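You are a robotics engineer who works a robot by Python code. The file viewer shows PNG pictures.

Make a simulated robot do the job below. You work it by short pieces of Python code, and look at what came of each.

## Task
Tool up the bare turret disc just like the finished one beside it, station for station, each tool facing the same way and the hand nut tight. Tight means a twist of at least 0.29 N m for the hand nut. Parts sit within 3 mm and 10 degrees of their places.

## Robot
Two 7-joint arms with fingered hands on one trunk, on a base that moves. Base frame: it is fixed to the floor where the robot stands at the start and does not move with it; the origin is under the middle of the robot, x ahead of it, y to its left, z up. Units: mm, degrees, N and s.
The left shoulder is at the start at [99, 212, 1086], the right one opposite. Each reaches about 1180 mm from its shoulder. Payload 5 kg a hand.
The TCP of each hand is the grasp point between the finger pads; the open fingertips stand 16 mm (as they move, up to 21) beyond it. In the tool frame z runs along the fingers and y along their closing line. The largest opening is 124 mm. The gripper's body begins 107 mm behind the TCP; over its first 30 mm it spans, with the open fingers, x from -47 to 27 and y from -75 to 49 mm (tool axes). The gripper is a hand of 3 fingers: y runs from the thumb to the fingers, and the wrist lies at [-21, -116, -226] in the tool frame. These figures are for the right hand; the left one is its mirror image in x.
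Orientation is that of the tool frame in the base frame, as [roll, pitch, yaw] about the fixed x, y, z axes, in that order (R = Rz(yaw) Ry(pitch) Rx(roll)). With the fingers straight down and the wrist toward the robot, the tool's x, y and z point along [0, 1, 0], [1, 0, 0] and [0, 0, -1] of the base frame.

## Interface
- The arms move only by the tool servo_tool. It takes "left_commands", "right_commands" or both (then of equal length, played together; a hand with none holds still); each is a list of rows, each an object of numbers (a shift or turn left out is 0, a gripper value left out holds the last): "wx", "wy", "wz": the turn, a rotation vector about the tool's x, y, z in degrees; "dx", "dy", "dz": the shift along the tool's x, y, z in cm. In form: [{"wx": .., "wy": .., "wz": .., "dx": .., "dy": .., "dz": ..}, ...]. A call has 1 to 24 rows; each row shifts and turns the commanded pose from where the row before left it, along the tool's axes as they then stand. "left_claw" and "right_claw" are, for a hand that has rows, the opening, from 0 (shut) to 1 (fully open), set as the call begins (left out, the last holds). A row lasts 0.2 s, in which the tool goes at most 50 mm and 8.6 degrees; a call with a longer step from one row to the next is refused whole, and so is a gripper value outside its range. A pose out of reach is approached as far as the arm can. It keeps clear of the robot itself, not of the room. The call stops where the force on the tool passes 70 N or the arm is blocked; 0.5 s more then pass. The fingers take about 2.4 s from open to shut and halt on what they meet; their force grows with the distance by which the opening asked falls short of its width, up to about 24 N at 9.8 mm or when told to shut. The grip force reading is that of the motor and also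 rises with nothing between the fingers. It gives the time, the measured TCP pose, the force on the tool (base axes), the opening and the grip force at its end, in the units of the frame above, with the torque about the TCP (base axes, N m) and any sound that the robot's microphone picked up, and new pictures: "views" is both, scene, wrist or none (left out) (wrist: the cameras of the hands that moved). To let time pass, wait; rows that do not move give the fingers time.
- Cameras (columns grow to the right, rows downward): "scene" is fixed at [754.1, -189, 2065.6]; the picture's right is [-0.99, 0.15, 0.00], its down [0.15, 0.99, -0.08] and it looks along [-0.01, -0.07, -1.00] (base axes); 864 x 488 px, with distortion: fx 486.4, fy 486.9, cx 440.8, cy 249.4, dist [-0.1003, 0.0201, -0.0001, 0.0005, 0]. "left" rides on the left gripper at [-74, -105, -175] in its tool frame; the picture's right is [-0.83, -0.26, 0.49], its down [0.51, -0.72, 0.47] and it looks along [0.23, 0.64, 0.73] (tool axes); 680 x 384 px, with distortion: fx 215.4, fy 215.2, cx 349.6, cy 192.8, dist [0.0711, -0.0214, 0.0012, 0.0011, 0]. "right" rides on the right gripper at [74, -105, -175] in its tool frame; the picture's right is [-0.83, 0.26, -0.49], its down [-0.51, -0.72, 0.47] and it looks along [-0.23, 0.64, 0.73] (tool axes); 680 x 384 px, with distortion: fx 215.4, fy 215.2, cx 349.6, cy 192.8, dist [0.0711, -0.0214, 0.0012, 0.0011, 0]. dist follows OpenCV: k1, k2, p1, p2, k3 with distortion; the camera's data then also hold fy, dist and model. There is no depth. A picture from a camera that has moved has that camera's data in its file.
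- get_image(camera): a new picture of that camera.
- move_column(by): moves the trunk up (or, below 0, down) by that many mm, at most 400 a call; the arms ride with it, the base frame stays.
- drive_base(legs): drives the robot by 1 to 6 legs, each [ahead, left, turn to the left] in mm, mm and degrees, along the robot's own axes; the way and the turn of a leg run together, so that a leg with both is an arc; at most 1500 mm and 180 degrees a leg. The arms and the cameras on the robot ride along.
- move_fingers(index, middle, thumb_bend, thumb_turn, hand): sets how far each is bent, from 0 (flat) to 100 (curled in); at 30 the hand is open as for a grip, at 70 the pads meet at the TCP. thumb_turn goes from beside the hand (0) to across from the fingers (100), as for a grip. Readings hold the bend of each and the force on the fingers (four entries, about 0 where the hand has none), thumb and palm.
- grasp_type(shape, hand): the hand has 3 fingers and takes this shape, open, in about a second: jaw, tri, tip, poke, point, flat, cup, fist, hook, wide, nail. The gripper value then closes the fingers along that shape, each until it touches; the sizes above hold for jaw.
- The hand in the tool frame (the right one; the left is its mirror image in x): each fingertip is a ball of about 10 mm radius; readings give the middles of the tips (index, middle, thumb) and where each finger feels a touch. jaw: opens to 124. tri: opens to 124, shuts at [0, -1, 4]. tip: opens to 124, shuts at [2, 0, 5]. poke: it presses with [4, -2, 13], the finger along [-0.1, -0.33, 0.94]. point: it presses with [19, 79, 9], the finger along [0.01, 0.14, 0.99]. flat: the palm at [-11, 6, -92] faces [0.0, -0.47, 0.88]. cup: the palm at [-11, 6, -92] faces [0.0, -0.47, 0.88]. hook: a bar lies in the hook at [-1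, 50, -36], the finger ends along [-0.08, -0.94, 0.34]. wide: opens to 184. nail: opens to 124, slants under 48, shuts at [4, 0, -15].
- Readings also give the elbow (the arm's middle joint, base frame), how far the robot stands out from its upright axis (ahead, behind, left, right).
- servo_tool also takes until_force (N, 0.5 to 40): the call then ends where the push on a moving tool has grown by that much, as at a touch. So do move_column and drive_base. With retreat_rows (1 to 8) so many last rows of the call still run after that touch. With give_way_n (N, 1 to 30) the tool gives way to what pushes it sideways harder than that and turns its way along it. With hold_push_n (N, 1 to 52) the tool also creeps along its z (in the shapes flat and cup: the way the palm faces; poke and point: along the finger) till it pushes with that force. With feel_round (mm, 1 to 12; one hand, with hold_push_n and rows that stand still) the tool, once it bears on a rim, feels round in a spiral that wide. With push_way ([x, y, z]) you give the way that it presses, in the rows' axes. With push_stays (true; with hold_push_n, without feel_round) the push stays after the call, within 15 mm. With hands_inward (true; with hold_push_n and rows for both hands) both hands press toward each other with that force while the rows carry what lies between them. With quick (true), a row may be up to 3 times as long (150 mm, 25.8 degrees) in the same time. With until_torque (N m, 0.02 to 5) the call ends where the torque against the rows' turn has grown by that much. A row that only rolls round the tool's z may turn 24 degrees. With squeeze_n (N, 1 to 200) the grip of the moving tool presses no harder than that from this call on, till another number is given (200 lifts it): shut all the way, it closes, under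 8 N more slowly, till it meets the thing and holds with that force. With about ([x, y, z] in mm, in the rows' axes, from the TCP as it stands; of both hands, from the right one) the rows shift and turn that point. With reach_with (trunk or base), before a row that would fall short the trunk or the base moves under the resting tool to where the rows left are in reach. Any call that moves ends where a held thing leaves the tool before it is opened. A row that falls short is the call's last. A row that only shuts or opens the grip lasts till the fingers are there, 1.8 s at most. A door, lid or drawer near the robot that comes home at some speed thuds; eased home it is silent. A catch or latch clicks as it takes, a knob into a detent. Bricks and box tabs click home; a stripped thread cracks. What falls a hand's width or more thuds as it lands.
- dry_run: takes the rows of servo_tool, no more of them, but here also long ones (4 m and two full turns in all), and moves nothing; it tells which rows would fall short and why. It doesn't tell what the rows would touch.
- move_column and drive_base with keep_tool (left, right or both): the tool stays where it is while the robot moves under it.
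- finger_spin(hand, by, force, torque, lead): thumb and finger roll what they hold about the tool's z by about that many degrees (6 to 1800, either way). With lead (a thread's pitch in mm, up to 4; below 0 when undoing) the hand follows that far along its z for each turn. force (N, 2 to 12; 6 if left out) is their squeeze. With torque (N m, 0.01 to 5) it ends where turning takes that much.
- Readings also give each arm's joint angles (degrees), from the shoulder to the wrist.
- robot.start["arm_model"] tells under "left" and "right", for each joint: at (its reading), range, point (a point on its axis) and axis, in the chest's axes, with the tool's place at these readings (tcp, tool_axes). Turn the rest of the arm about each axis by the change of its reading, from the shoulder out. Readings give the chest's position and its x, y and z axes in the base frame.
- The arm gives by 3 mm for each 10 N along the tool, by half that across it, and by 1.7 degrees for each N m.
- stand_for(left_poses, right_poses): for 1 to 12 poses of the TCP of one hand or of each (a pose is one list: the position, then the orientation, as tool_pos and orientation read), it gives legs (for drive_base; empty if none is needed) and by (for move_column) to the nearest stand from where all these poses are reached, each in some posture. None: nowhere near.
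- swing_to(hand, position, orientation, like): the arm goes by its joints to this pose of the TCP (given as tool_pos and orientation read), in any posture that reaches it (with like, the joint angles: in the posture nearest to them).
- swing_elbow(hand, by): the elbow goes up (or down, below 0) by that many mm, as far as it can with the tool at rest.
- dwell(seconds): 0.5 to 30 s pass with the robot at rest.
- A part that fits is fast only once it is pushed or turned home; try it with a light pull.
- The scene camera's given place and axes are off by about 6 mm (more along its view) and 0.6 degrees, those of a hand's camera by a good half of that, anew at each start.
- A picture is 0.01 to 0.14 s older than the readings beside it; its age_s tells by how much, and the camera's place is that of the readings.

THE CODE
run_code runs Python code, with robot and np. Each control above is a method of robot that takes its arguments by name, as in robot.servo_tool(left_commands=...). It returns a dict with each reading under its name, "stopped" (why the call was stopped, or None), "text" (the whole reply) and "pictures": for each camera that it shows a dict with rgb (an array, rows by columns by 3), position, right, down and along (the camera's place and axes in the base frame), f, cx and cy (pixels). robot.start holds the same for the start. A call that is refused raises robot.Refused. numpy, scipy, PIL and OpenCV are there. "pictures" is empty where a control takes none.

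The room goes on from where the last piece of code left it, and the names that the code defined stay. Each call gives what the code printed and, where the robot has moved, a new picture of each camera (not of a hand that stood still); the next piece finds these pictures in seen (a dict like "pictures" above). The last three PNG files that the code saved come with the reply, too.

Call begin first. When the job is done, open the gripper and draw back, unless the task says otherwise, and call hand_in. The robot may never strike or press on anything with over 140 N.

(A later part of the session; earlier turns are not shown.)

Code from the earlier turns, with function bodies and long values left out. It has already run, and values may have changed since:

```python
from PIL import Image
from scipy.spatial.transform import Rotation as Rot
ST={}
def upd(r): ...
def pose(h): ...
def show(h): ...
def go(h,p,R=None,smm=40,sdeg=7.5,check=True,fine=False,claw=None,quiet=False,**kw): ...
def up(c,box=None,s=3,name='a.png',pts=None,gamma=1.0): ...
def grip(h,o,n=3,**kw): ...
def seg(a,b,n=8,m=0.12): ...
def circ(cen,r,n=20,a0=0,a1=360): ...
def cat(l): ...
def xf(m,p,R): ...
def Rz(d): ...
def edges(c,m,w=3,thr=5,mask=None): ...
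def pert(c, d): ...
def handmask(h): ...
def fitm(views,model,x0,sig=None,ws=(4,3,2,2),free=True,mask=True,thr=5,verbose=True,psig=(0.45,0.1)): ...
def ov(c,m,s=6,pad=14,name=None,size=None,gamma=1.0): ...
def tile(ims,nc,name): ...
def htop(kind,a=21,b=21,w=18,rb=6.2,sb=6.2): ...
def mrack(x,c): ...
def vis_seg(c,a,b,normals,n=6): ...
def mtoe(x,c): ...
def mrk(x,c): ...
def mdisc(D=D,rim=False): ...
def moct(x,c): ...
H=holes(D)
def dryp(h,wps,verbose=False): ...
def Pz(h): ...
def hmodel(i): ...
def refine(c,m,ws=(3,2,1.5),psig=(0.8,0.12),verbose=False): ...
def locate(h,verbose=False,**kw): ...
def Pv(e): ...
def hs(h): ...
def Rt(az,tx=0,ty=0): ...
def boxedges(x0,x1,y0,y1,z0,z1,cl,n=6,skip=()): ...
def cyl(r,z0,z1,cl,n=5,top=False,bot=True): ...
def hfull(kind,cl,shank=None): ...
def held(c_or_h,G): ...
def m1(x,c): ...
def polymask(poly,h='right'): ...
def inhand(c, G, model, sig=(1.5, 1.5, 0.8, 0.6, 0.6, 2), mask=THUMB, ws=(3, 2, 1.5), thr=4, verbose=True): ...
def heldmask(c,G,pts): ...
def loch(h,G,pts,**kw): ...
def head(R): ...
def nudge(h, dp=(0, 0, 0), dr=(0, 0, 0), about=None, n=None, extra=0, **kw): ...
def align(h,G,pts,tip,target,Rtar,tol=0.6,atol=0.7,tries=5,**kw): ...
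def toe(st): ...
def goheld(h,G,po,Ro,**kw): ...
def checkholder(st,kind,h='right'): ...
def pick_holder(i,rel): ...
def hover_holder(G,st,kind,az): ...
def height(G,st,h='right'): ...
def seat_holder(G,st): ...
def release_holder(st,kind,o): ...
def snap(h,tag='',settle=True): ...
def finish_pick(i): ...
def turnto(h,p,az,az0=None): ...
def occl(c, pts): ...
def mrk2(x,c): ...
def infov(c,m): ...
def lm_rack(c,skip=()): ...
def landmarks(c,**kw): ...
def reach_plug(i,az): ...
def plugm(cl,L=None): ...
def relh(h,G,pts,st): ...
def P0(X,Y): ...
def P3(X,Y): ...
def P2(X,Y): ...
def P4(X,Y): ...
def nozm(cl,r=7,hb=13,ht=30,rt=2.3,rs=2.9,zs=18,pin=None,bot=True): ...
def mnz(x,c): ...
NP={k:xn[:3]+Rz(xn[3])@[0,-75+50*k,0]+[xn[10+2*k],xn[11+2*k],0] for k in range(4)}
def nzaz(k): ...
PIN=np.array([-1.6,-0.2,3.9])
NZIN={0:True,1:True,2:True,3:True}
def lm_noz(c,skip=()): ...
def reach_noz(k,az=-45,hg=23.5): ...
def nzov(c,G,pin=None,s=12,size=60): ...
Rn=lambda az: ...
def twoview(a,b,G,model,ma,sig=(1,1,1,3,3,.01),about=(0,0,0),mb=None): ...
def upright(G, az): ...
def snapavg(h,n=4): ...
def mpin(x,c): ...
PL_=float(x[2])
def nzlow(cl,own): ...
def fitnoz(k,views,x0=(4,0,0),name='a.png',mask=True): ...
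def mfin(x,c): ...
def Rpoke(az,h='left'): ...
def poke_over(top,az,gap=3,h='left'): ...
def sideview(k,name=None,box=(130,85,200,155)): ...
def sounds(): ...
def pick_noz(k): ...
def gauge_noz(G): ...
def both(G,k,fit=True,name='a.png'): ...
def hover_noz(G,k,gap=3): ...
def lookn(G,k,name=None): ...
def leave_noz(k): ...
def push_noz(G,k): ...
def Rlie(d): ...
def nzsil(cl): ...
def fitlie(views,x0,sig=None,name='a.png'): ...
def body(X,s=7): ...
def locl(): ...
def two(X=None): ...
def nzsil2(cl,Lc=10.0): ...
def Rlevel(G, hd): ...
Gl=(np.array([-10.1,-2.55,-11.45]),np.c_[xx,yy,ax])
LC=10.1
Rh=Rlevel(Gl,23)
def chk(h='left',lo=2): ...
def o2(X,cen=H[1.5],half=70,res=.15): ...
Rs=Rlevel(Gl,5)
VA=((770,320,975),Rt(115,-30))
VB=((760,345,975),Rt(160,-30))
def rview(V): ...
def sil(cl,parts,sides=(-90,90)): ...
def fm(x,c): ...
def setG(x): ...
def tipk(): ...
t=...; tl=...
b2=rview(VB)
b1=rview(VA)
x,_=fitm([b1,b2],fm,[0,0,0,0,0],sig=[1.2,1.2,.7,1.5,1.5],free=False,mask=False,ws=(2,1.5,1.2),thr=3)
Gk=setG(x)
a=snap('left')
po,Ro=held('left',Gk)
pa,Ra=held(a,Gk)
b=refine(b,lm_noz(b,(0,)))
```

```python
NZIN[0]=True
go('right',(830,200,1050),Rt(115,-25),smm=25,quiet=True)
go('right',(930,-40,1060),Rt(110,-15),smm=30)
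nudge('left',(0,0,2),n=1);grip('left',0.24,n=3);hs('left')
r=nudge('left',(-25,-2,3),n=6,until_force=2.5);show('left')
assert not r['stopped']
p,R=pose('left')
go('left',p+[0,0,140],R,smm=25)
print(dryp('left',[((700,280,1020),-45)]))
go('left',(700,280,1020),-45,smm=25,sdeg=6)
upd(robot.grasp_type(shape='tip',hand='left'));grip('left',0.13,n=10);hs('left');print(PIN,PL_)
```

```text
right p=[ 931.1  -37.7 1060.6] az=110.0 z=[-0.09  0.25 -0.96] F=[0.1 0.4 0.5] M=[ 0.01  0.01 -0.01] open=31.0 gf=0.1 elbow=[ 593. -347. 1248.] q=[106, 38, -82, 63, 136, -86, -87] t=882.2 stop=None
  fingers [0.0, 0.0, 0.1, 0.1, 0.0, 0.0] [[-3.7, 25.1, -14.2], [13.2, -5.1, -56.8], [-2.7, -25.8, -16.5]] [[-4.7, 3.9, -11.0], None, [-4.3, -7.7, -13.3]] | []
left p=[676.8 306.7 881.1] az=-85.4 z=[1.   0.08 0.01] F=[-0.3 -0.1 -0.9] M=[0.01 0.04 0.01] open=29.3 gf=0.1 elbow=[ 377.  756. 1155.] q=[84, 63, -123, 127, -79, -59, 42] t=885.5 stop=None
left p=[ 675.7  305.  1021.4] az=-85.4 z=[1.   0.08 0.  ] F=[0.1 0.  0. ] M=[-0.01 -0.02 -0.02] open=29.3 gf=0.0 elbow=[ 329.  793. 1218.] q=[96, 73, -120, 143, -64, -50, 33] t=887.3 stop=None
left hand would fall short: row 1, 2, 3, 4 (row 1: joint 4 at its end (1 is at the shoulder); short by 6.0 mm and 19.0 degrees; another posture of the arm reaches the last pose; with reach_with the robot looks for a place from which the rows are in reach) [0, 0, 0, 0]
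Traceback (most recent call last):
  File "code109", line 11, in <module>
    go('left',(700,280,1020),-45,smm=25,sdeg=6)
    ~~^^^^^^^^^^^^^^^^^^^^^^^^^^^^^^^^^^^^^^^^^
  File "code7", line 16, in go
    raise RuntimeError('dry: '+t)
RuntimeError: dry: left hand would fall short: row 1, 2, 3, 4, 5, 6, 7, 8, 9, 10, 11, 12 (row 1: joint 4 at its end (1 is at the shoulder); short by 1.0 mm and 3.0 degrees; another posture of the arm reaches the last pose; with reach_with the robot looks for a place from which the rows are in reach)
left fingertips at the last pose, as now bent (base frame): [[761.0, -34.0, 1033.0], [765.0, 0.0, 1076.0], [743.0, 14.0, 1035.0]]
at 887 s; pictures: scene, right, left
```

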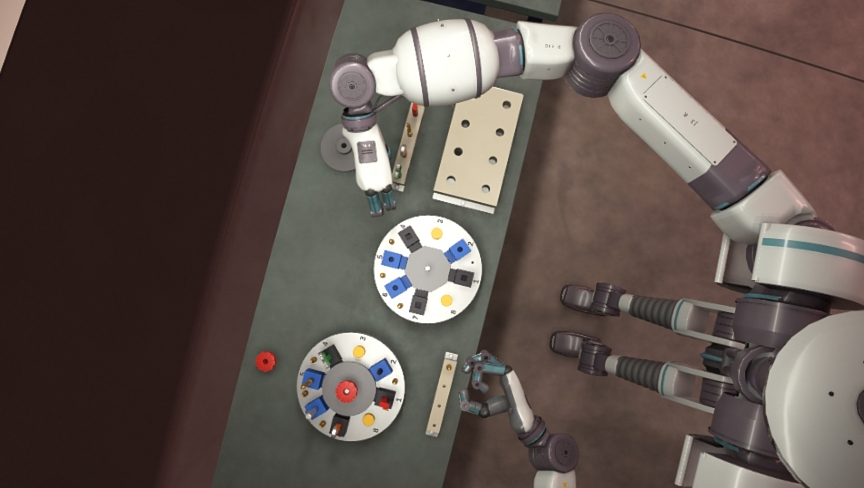

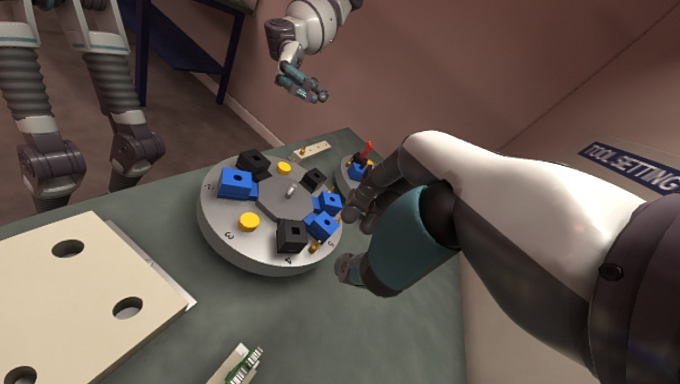

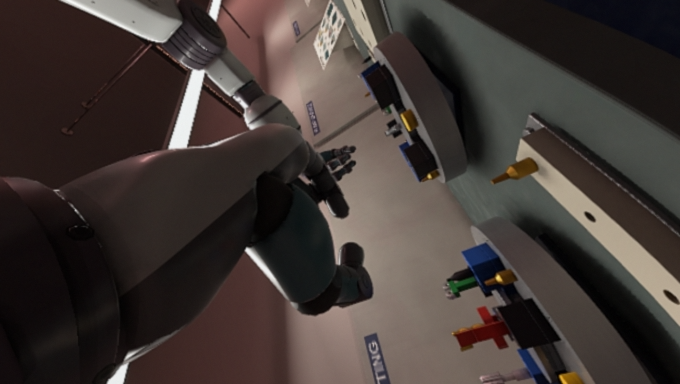

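```python
side_red=snap('left')
wps=[((760,150,1050),Rh),((850,120,1050),0),((720,260,1030),-45)]
print(dryp('left',wps))
for p,R in wps:go('left',p,R,smm=25,sdeg=6)
upd(robot.grasp_type(shape='tip',hand='left'));grip('left',0.13,n=10);hs('left');print(PIN,PL_)
```

```text
every row is in reach
left p=[ 760.3  151.1 1049.4] az=-67.0 z=[0.92 0.39 0.03] F=[-0.2  0.2 -0.1] M=[0.02 0.01 0.  ] open=29.3 gf=0.0 elbow=[ 554.  604. 1132.] q=[92, 36, -106, 133, -37, -87, 12] t=890.4 stop=None
left p=[ 850.7  121.1 1049.6] az=-0.4 z=[-0. -0. -1.] F=[ 0.5 -0.3  0. ] M=[-0.01 -0.04 -0.02] open=29.3 gf=0.1 elbow=[ 569.  476. 1031.] q=[76, 19, -47, 111, 26, -106, 52] t=894.4 stop=None
left p=[ 716.4  258.9 1030.2] az=-44.6 z=[ 0.  0. -1.] F=[-0.1  0.3  0.7] M=[ 0.01 -0.01  0.  ] open=29.3 gf=0.1 elbow=[ 426.  666. 1031.] q=[62, 44, -33, 129, 61, -86, 13] t=897.3 stop=None
  fingers [0.0, 0.0, 0.0, 0.0, 0.0, 0.0] [[-2.4, 18.1, 4.9], [12.7, -4.8, -56.4], [-0.3, -19.3, 3.1]] [[-4.7, 3.9, -11.0], None, [-4.3, -7.7, -13.3]] | []
[-1.6 -0.2  3.9] 10.839532972379322
at 903 s; pictures: scene, left
```

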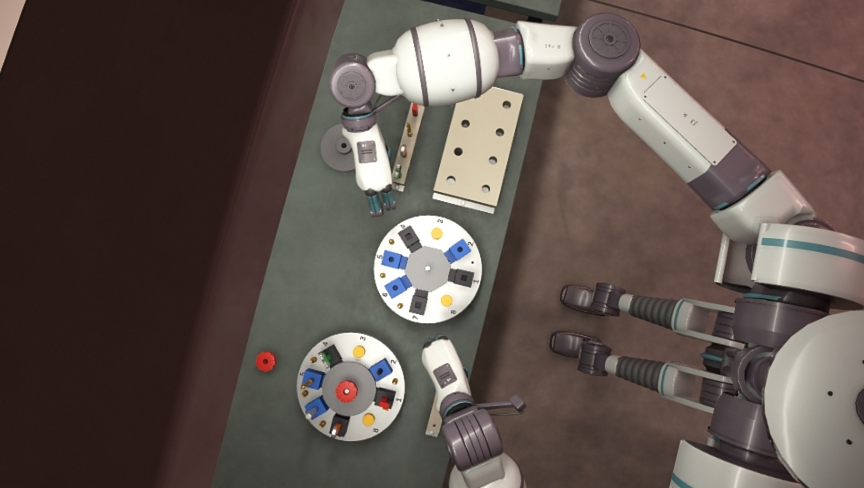

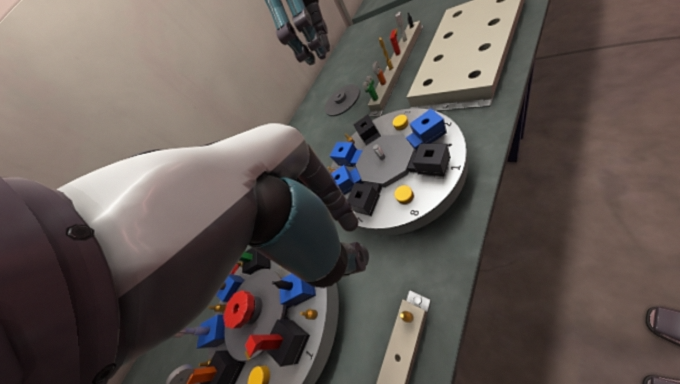

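```python
upd(robot.swing_elbow(hand='left',by=260));show('left')
go('left',[700,290,1000],-45,smm=30)
e=reach_noz(0,hg=23)
grip('left',0.004,n=6,squeeze_n=12);show('left');hs('left')
upd(robot.dwell(seconds=1.5));hs('left')
c=snap('left');e=refine(c,lm_noz(c,(0,)))
Gq=(e['pose'][1].T@(NP[0]-e['pose'][0]),e['pose'][1].T@Rz(0));print(Gq[0])
tile([nzov(e,Gq,pin=(2.6,10.8))],1,'b.png')
```

```text
left p=[ 718.   257.6 1029. ] az=-44.6 z=[ 0.  0. -1.] F=[ 0.5  0.1 -0.7] M=[0.   0.02 0.  ] open=16.2 gf=0.0 elbow=[ 443.  744. 1289.] q=[114, 61, -96, 129, 70, -52, 28] t=906.2 stop=None
left p=[702.9 292.6 999.5] az=-45.1 z=[ 0. -0. -1.] F=[-0.2  0.6 -0.4] M=[-0.01  0.02 -0.02] open=16.2 gf=0.1 elbow=[ 402.  766. 1275.] q=[111, 66, -97, 130, 69, -49, 24] t=907.0 stop=None
left p=[690.3 308.5 951.2] az=-45.0 z=[ 0.04 -0.04 -1.  ] F=[-0.5 -0.3  0.3] M=[-0.05 -0.04  0.  ] open=16.2 gf=0.1 elbow=[ 374.  778. 1257.] q=[105, 69, -99, 130, 62, -41, 24] t=908.0 stop=None
  err [-1.71  0.22 -0.46] (390, 0.23)
  err [-0.54  0.36 -0.74] (389, 0.23)
  err [ 0.37  0.06 -1.27] (391, 0.2)
  err [ 0.51  0.01 -0.35] (392, 0.22)
left p=[692.9 308.8 885.9] az=-45.0 z=[ 0.05 -0.04 -1.  ] F=[ 0.7 -1.6  3.5] M=[-0.02 -0.01 -0.01] open=0.1 gf=12.2 elbow=[ 385.  770. 1231.] q=[99, 68, -101, 127, 53, -37, 28] t=916.5 stop=None
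  fingers [13.9, 0.1, 0.1, 0.0, 12.2, 0.0] [[-3.8, 4.7, 4.7], [11.8, -3.3, -69.8], [-0.2, -14.3, 3.7]] [[-1.1, -0.3, 6.3], None, [-0.1, -5.9, 5.2]] | []
  fingers [14.0, 0.0, 0.1, 0.0, 12.2, 0.0] [[-4.6, 5.2, 4.6], [11.8, -3.3, -69.8], [-0.5, -13.1, 2.2]] [[-2.2, -0.9, 5.5], None, [0.8, -6.0, 4.7]] | []
[-0.98 -2.12 27.86]
at 919 s; pictures: scene, left, a.png, b.png
```

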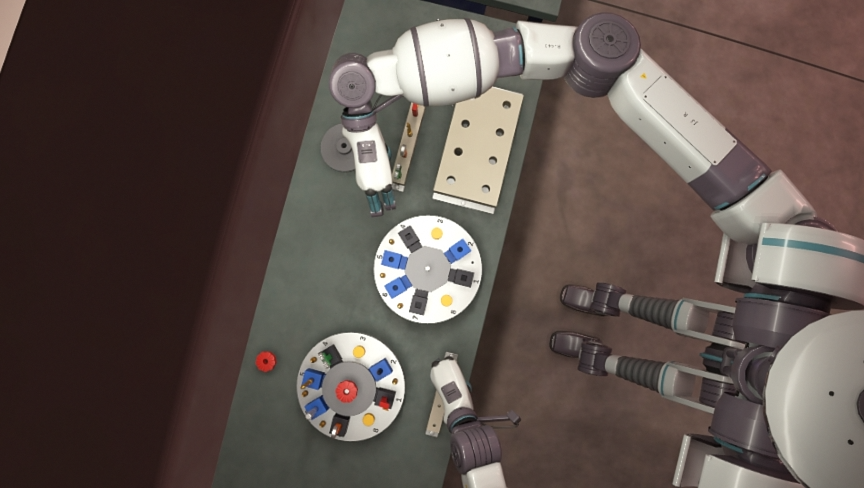

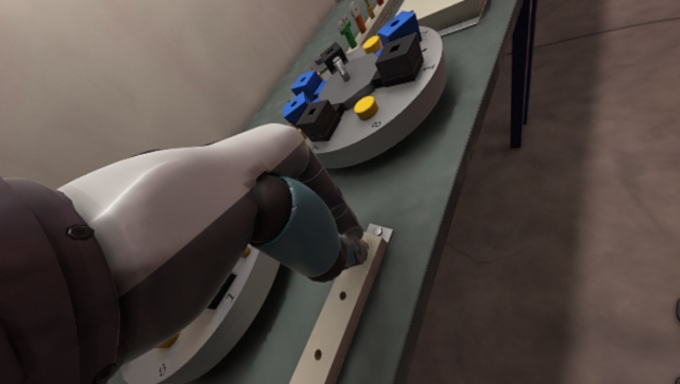

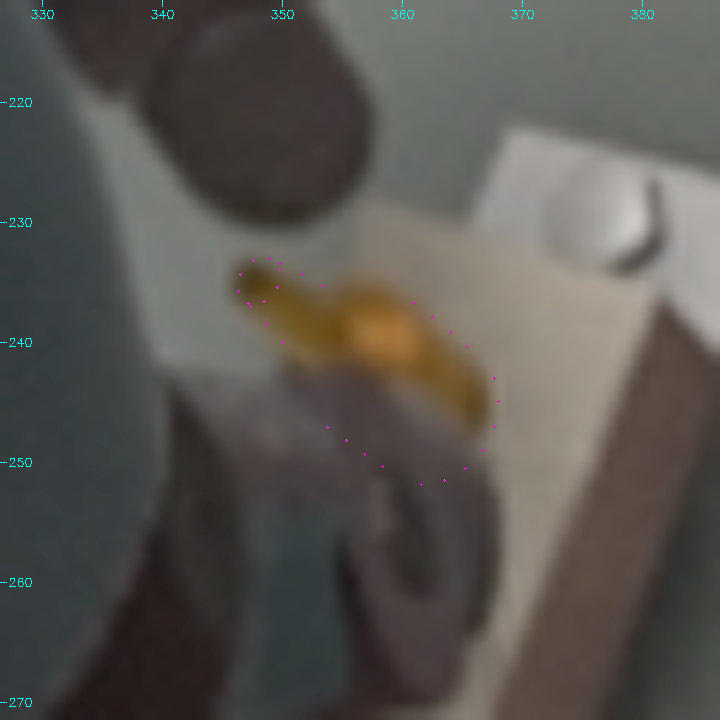

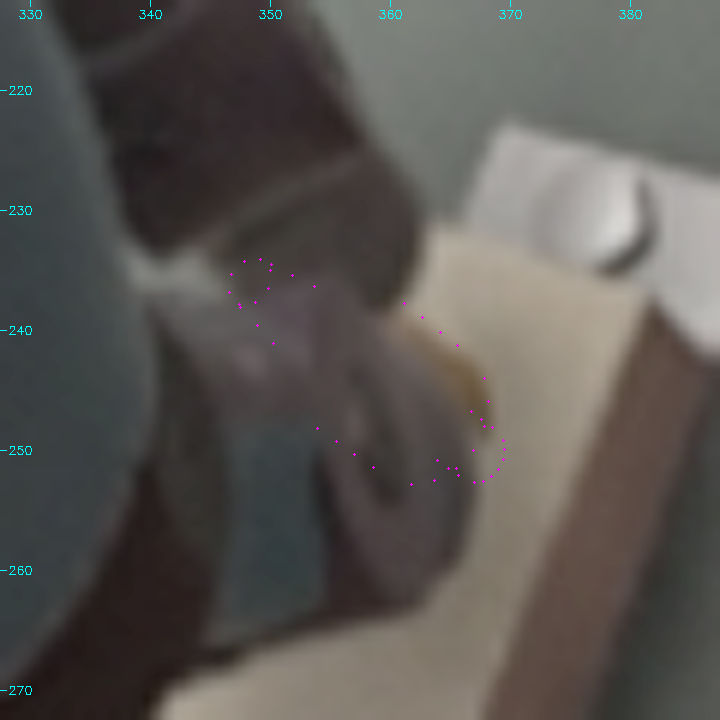

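```python
nudge('left',(0,0,5),n=3);show('left');hs('left')
for i in range(4):
    upd(robot.dwell(seconds=1.5));hs('left')
c=snap('left');e=refine(c,lm_noz(c,(0,)))
tile([nzov(e,Gq,pin=(2.6,10.8))],1,'b.png')
```

```text
left p=[693.7 309.1 889.2] az=-44.9 z=[ 0.05 -0.04 -1.  ] F=[ 0.9 -0.5 -0.1] M=[-0.04 -0.01 -0.01] open=0.1 gf=6.0 elbow=[ 386.  770. 1233.] q=[100, 68, -101, 128, 53, -37, 27] t=919.6 stop=None
  fingers [7.7, 0.0, 0.0, 0.1, 7.0, 0.0] [[-3.8, 4.9, 4.6], [11.8, -3.7, -71.1], [-0.5, -14.9, 3.9]] [[-0.6, -0.8, 5.7], None, [-1.5, -7.1, 5.6]] | []
  fingers [9.6, 0.1, 0.0, 0.0, 8.9, 0.0] [[-3.8, 4.9, 4.6], [13.6, -1.0, -71.6], [-0.8, -13.8, 3.0]] [[-1.5, -1.6, 5.6], None, [-1.1, -6.3, 5.1]] | []
  fingers [9.8, 0.0, 0.0, 0.0, 9.1, 0.1] [[-3.8, 4.9, 4.6], [13.6, -1.0, -71.6], [-0.8, -13.8, 3.0]] [[-1.5, -1.1, 6.6], None, [-1.6, -6.1, 5.3]] | []
  fingers [9.8, 0.0, 0.1, 0.0, 9.0, 0.0] [[-3.8, 4.9, 4.6], [13.6, -1.0, -71.6], [-0.8, -13.8, 3.0]] [[-1.7, -0.7, 6.0], None, [-0.7, -6.2, 4.2]] | []
  fingers [9.8, 0.0, 0.0, 0.1, 8.9, 0.0] [[-3.8, 4.9, 4.6], [13.6, -1.0, -71.6], [-0.8, -13.8, 3.0]] [[-1.6, -1.3, 5.7], None, [-0.8, -5.5, 4.7]] | []
at 926 s; pictures: scene, left, b.png
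```

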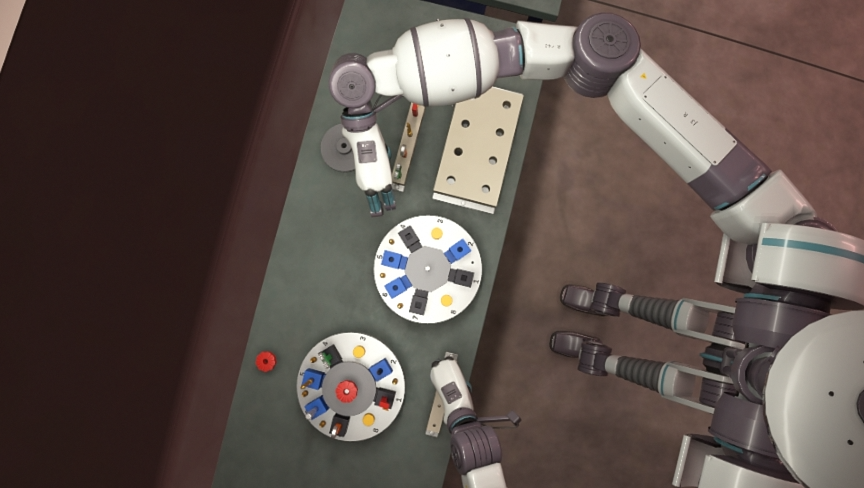

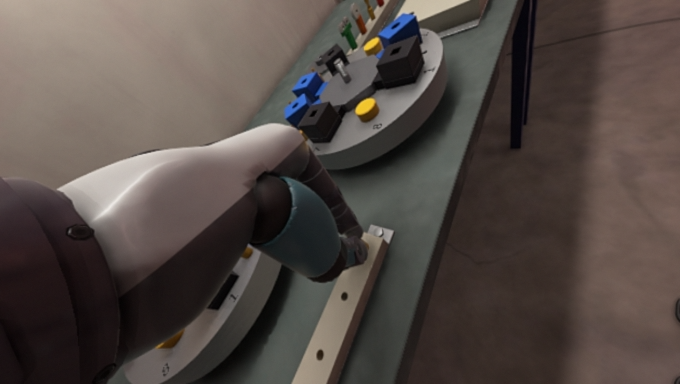

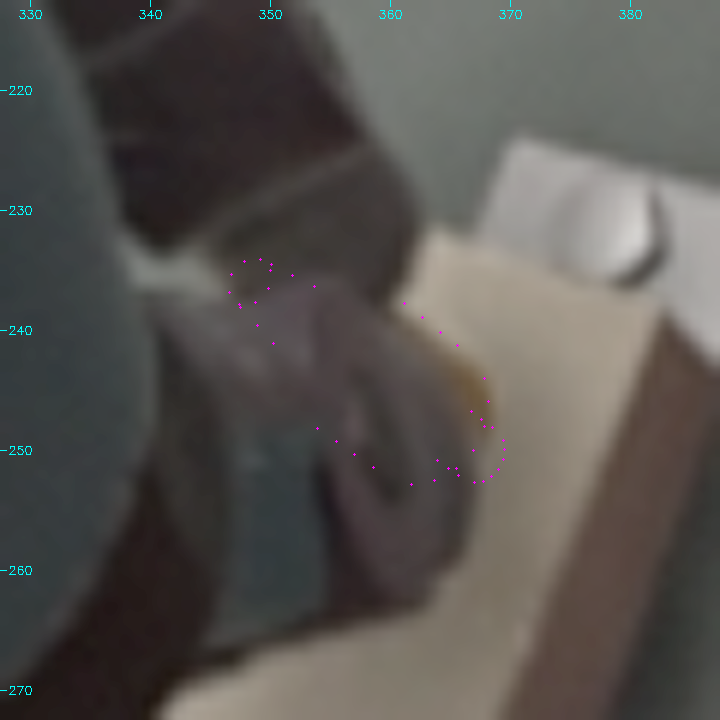

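```python
r=nudge('left',(0,0,16),n=8,until_force=8);show('left');hs('left');NZIN[0]=False
for i in range(2):
    upd(robot.dwell(seconds=1.5));hs('left')
chk(lo=6)
ims=[nzov(snap('left'),Gq,pin=(2.6,10.8))]
Rq=Rt(23,-3.5)
print(dryp('left',[((690,300,985),Rt(-45,-3.5)),((690,170,990),Rt(-10,-3.5)),((703,46,985),Rq),((703,46,925),Rq)]))
go('left',(690,300,985),Rt(-45,-3.5),smm=20);chk(lo=6)
go('left',(690,170,990),Rt(-10,-3.5),smm=20,sdeg=6);chk(lo=6)
goheld('left',Gq,H[1.5]+[0,0,55],upright(Gq,23),smm=20,sdeg=6);chk(lo=6);hs('left')
ims.append(nzov(snap('left'),Gq,pin=(2.6,10.8)));tile(ims,2,'b.png')
```

```text
left p=[694.  308.8 907. ] az=-44.9 z=[ 0.05 -0.04 -1.  ] F=[ 0.4 -0.2  0.6] M=[ 0.02 -0.   -0.01] open=0.1 gf=8.9 elbow=[ 383.  773. 1238.] q=[101, 68, -100, 128, 56, -38, 27] t=928.0 stop=None
  fingers [9.2, 0.1, 0.0, 0.0, 9.2, 0.0] [[-3.8, 4.9, 4.6], [13.6, -1.0, -71.6], [-0.8, -13.8, 3.0]] [[-1.5, 0.1, 5.7], None, [-1.1, -6.6, 5.4]] | []
  fingers [9.3, 0.0, 0.1, 0.0, 9.2, 0.1] [[-3.8, 4.9, 4.6], [13.6, -1.0, -71.6], [-0.8, -13.8, 3.0]] [[-1.1, -1.2, 5.7], None, [-1.0, -6.8, 4.1]] | []
  fingers [9.3, 0.1, 0.1, 0.1, 9.2, 0.0] [[-3.8, 4.9, 4.6], [13.6, -1.0, -71.6], [-0.8, -13.8, 3.0]] [[-0.8, -0.9, 5.6], None, [-0.7, -5.4, 4.6]] | []
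   ff [9.3, 0.1, 0.1, 0.1, 9.2, 0.0] 0.1
every row is in reach
left p=[688.9 299.4 984.7] az=-45.1 z=[ 0.05 -0.04 -1.  ] F=[ 0.9  0.5 -0.2] M=[-0.02  0.02 -0.03] open=0.1 gf=9.3 elbow=[ 377.  778. 1267.] q=[109, 70, -98, 132, 65, -44, 25] t=932.8 stop=None
   ff [9.2, 0.0, 0.0, 0.0, 9.3, 0.0] 0.1
left p=[690.6 170.  990.1] az=-10.0 z=[ 0.06 -0.01 -1.  ] F=[ 0.6  0.  -0.3] M=[0.   0.02 0.03] open=0.1 gf=11.7 elbow=[ 538.  656. 1228.] q=[104, 44, -93, 136, 38, -83, 85] t=935.3 stop=None
   ff [0.0, 0.0, 0.0, 0.0, 0.0, 0.1] 0.1
Traceback (most recent call last):
  File "code113", line 10, in <module>
    go('left',(690,170,990),Rt(-10,-3.5),smm=20,sdeg=6);chk(lo=6)
                                                        ~~~^^^^^^
  File "code98", line 8, in chk
    assert f[4]>lo and not ST['stopped'],'grip lost / stopped'
           ^^^^^^^^^^^^^^^^^^^^^^^^^^^^^
AssertionError: grip lost / stopped
at 935 s; pictures: scene, left
```

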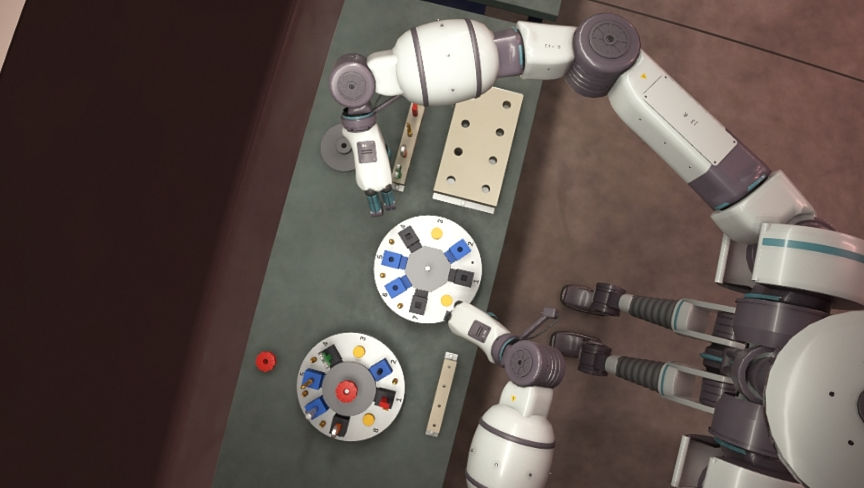

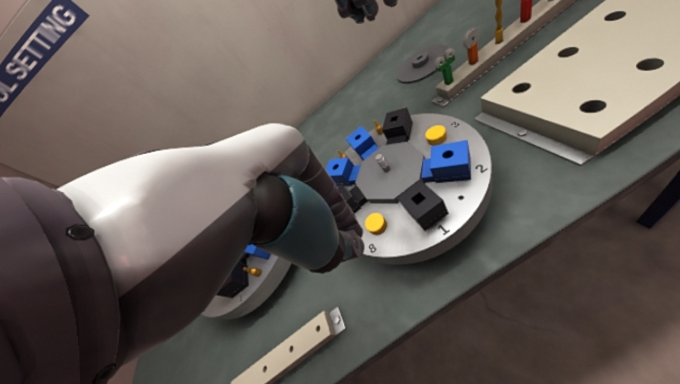

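```python
print(ST['text'])
s=snap('scene');a=snap('left');b=snap('right')
up(s,(300,180,680,470),4,'a.png',gamma=.7);up(a,None,2,'b.png',gamma=.6);up(b,None,2,'c.png',gamma=.6);
```

```text
time_s: 935.3
left_tool_pos: [702.9, -108.5, 990.1]
left_orientation: [176.6, 0.2, 57.4]
left_wrist_force: [0.6, -0.2, -0.3]
left_moment: [0.01, 0.02, 0.03]
left_opening: 0.1
left_gripper_force: 11.7
left_shape: tip
left_bend: [69.0, 94.0, 70.0, 100.0]
left_finger forces: [0.0, 0.0, 0.0, 0.0, 0.0, 0.1]
left_fingertips: [[-4.1, 5.8, 4.6], [13.6, -4.4, -59.0], [0.3, -7.6, 2.9]]
left_joint angles: [103.5, 44.4, -93.2, 136.4, 38.4, -82.8, 84.6]
left_elbow: [749.1, 398.8, 1228.2]
right_tool_pos: [845.3, -391.8, 1059.8]
right_orientation: [164.8, 0.0, 177.5]
right_wrist_force: [0.2, 0.1, -0.5]
right_moment: [-0.01, 0.04, -0.02]
right_opening: 31.0
right_gripper_force: 0.1
right_shape: tri
right_bend: [60.0, 60.0, 60.0, 100.0]
right_finger forces: [0.0, 0.0, 0.0, 0.0, 0.1, 0.0]
right_fingertips: [[12.1, 25.0, 5.4], [-13.0, 25.2, 5.5], [-0.1, -26.2, 2.6]]
right_joint angles: [106.7, 38.6, -84.2, 63.0, 137.0, -85.7, -86.9]
right_elbow: [416.0, -548.8, 1250.9]
left joints allow a turn about the tool's z of: [250.0, -80.0]
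trunk travel left (down, up): [-477.0, 86.0]
robot x, y, heading: [168.2, 66.9, -21.4]
stands out: [926.0, 260.0, 599.0, 562.0]
chest position: [207.8, 51.7, 1294.9]
chest axes: [[0.8597, -0.3376, -0.3832], [0.3655, 0.9308, -0.0001], [0.3568, -0.1399, 0.9237]]
heard: thud
at 937 s; pictures: scene, a.png, b.png, c.png
```

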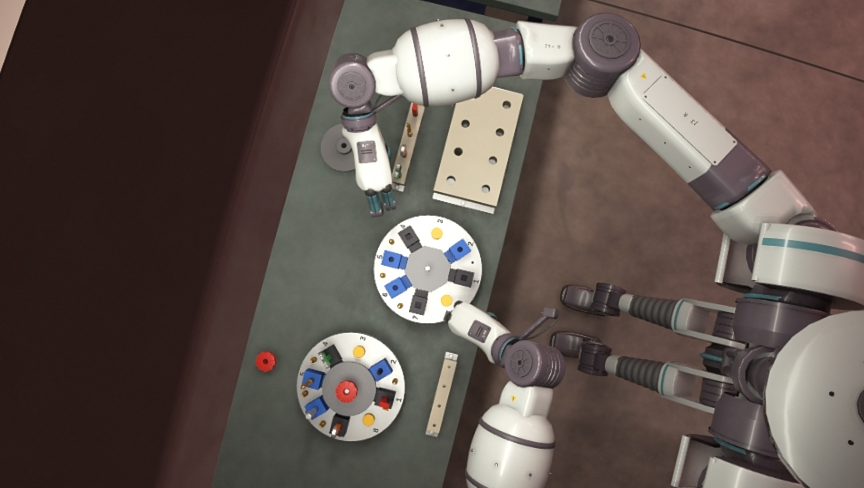

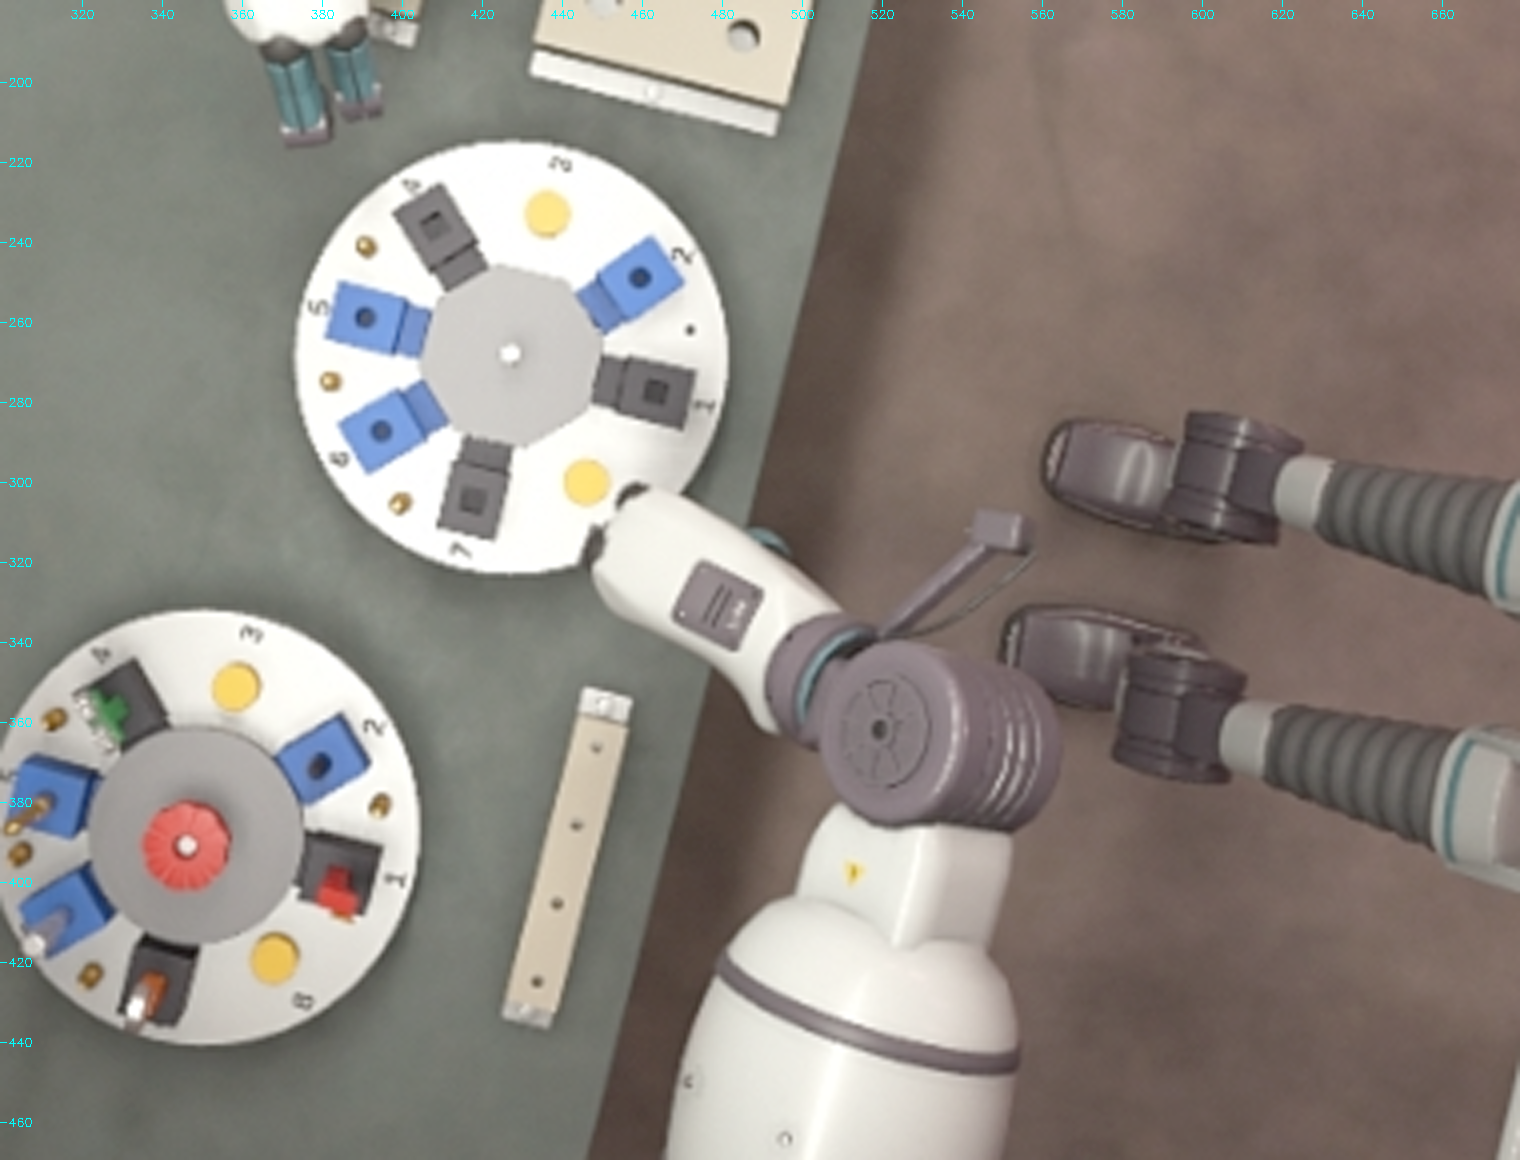

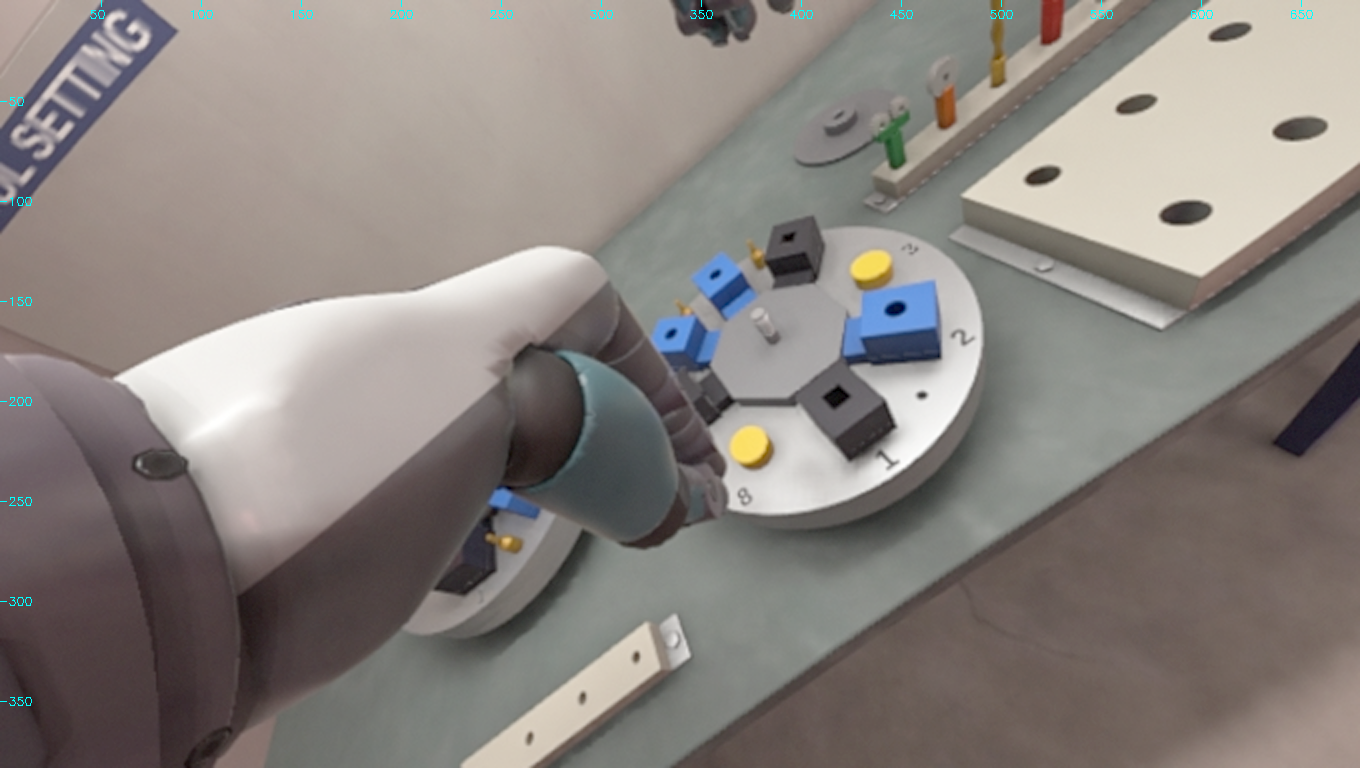

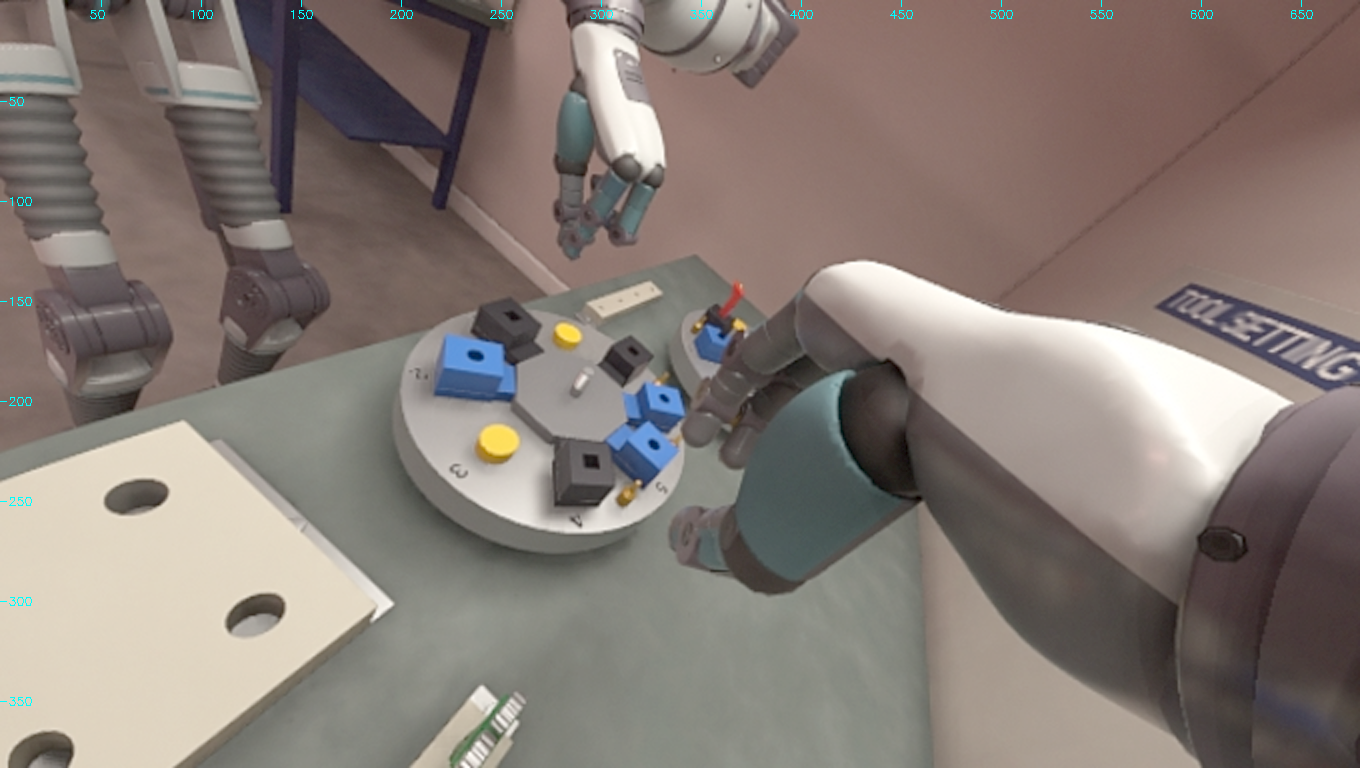

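```python
go('left',(720,330,1080),-45,smm=30)
s=snap('scene');a=snap('left')
up(s,(330,150,760,488),4,'a.png',gamma=.6);up(a,None,2,'b.png',gamma=.6);
```

```text
left p=[ 720.2  329.5 1080.5] az=-45.1 z=[-0. -0. -1.] F=[-0.1 -0.   0.1] M=[-0.05  0.01  0.01] open=0.1 gf=12.0 elbow=[ 380.  775. 1295.] q=[115, 69, -90, 127, 84, -55, 14] t=939.6 stop=None
at 940 s; pictures: scene, left, a.png, b.png
```

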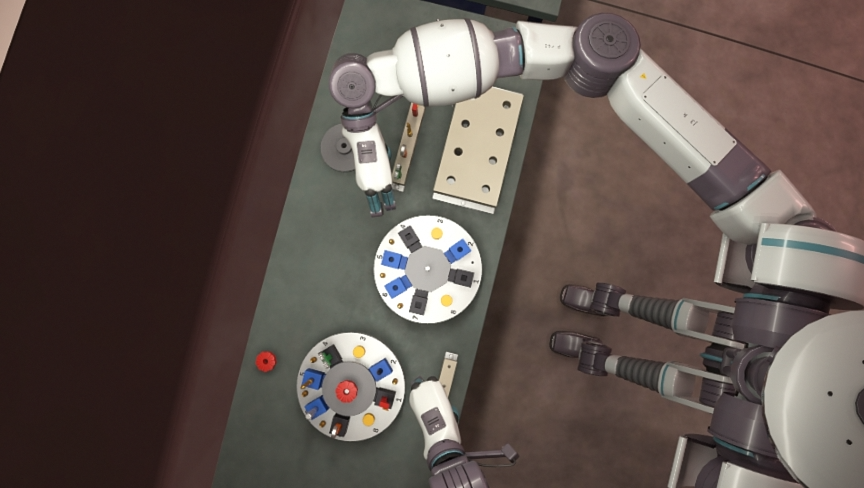

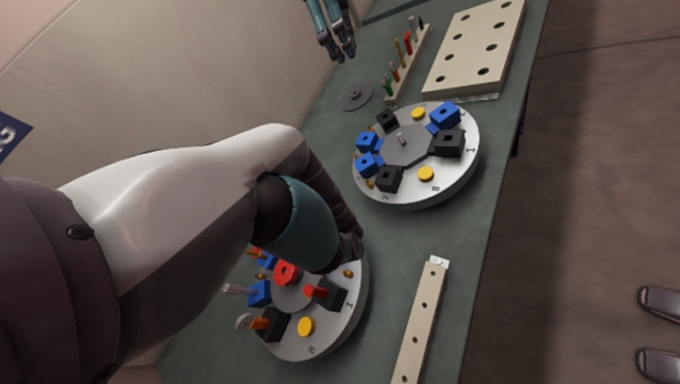

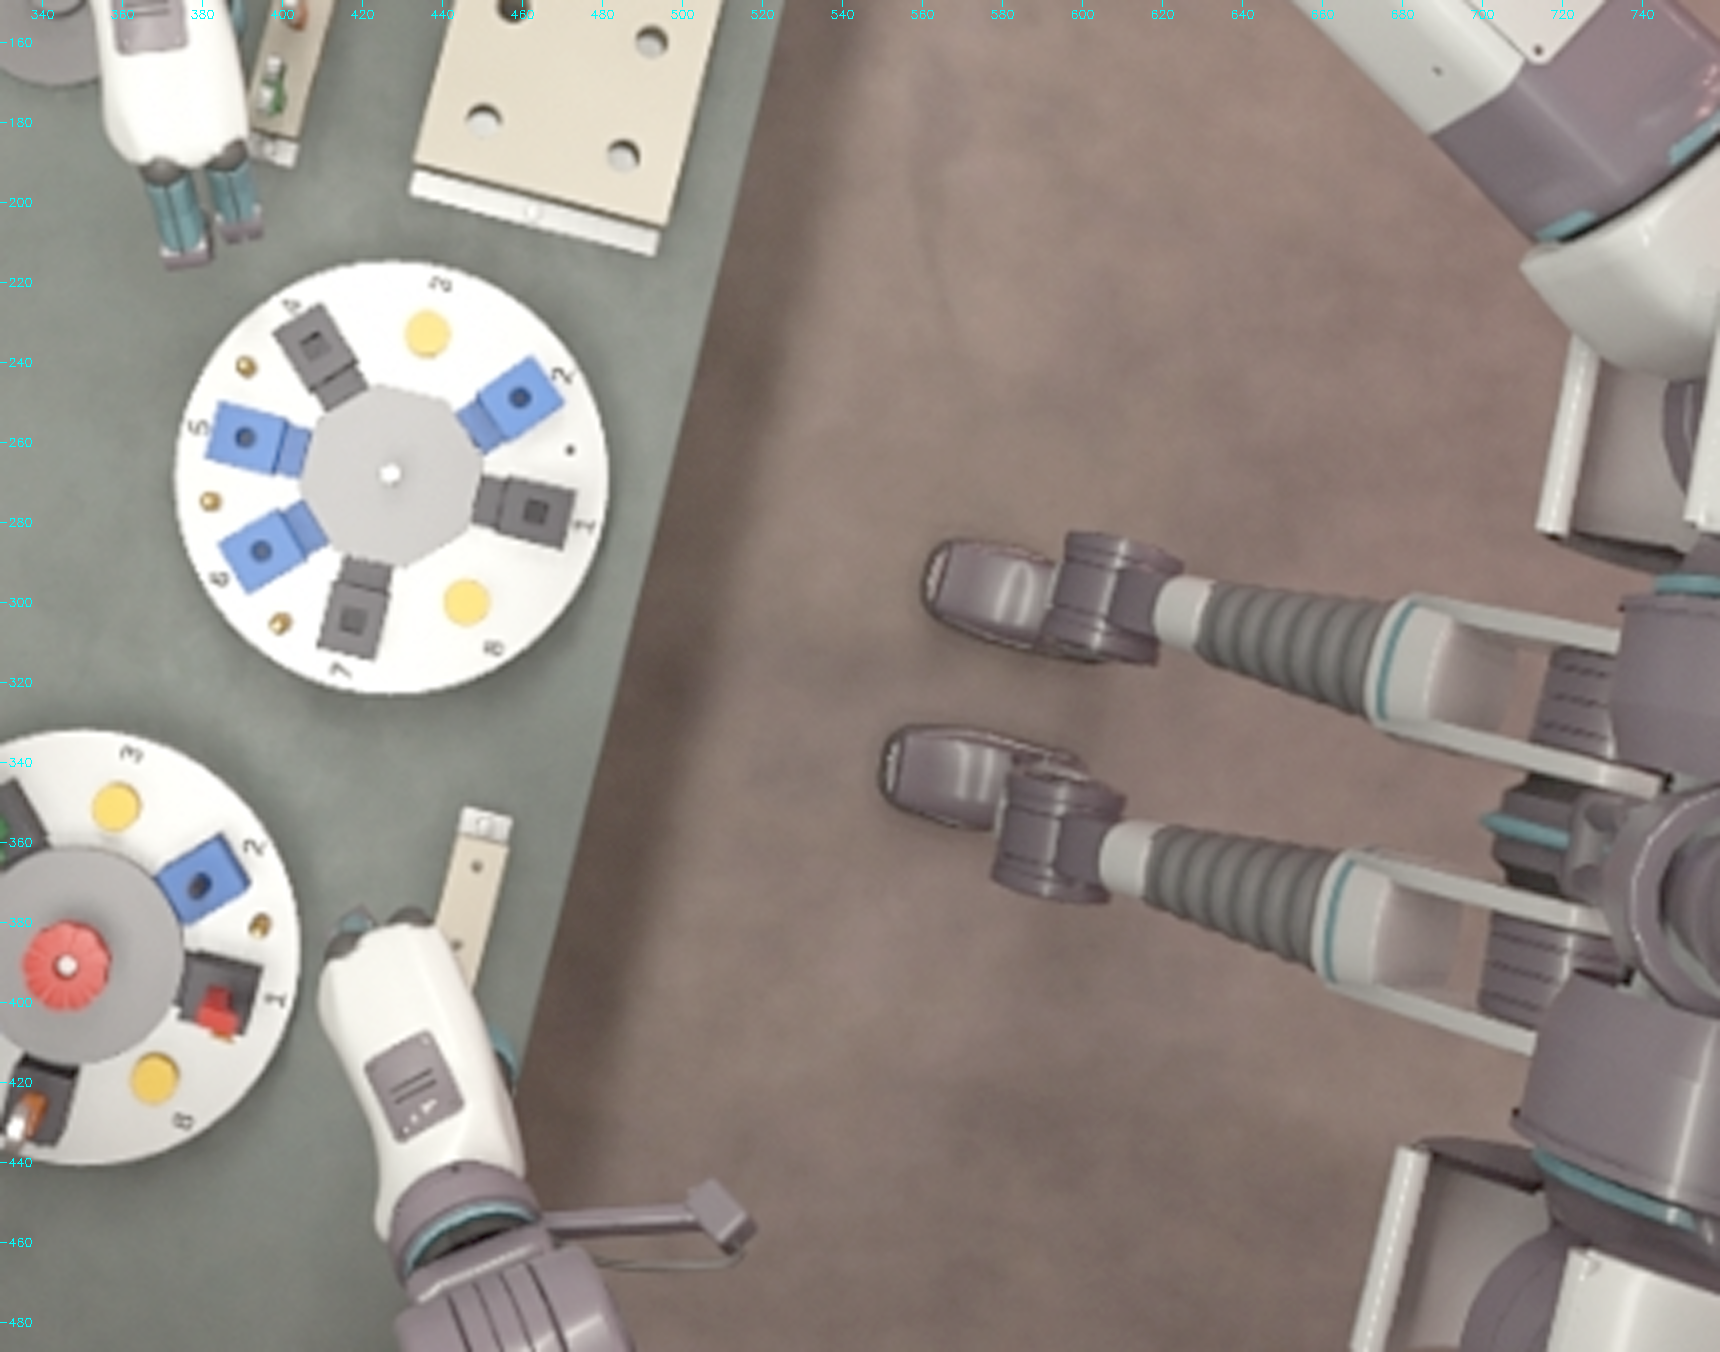

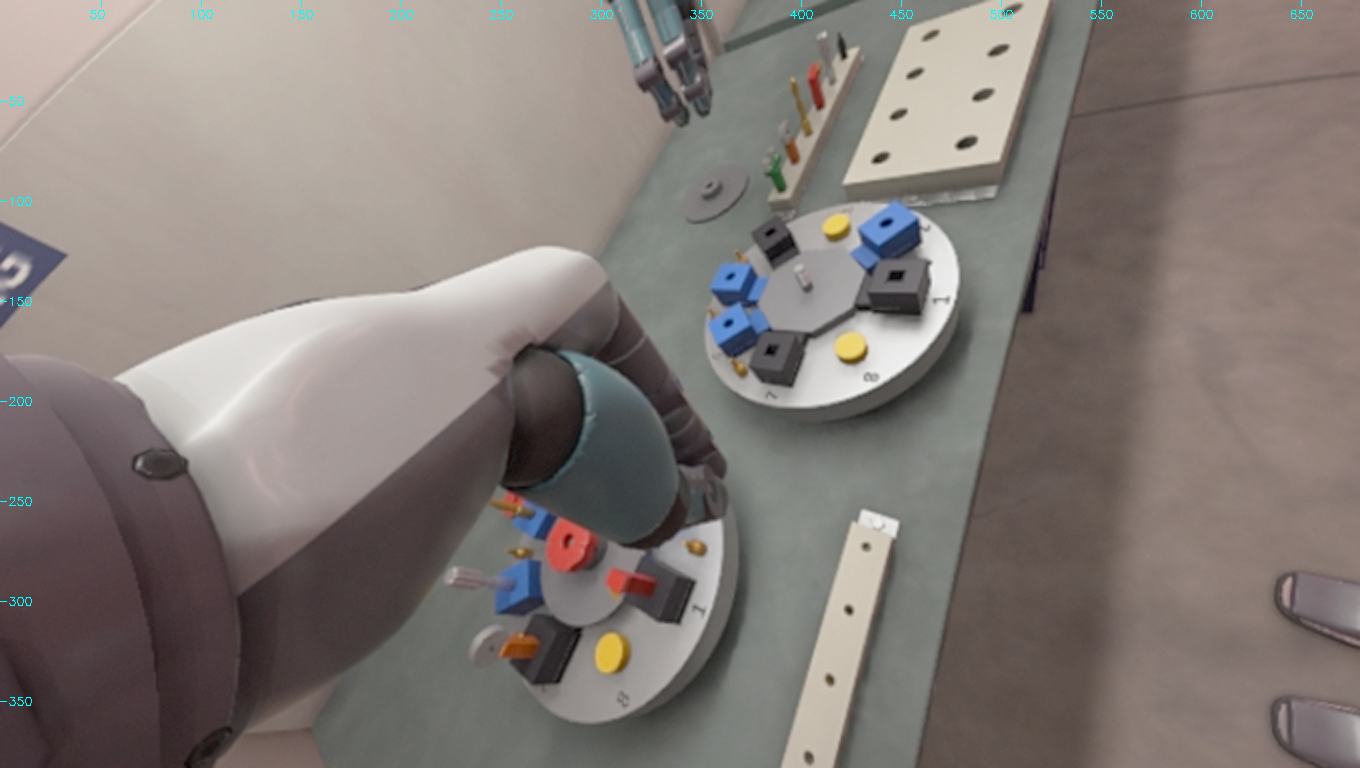

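```python
wps=[((850,120,1050),0),((760,150,1050),Rh),((680,230,990),Rs),((680,230,935),Rs)]
print(dryp('left',wps))
for p,R in wps:go('left',p,R,smm=25,sdeg=6,quiet=True)
show('left')
a=snapavg('left',4);print(a['position'])
im=up(a,(300,0,520,384),5,None,gamma=.45);Image.fromarray(np.rot90(im,-1)).save('a.png')
```

```text
every row is in reach
left p=[679.7 228.8 935.4] az=-85.2 z=[1.   0.09 0.02] F=[-0.2  0.3 -0.7] M=[0.02 0.03 0.  ] open=0.1 gf=12.4 elbow=[ 458.  712. 1157.] q=[92, 54, -128, 133, -67, -69, 34] t=951.9 stop=None
[500.45 307.06 853.86]
at 953 s; pictures: scene, left, a.png
```

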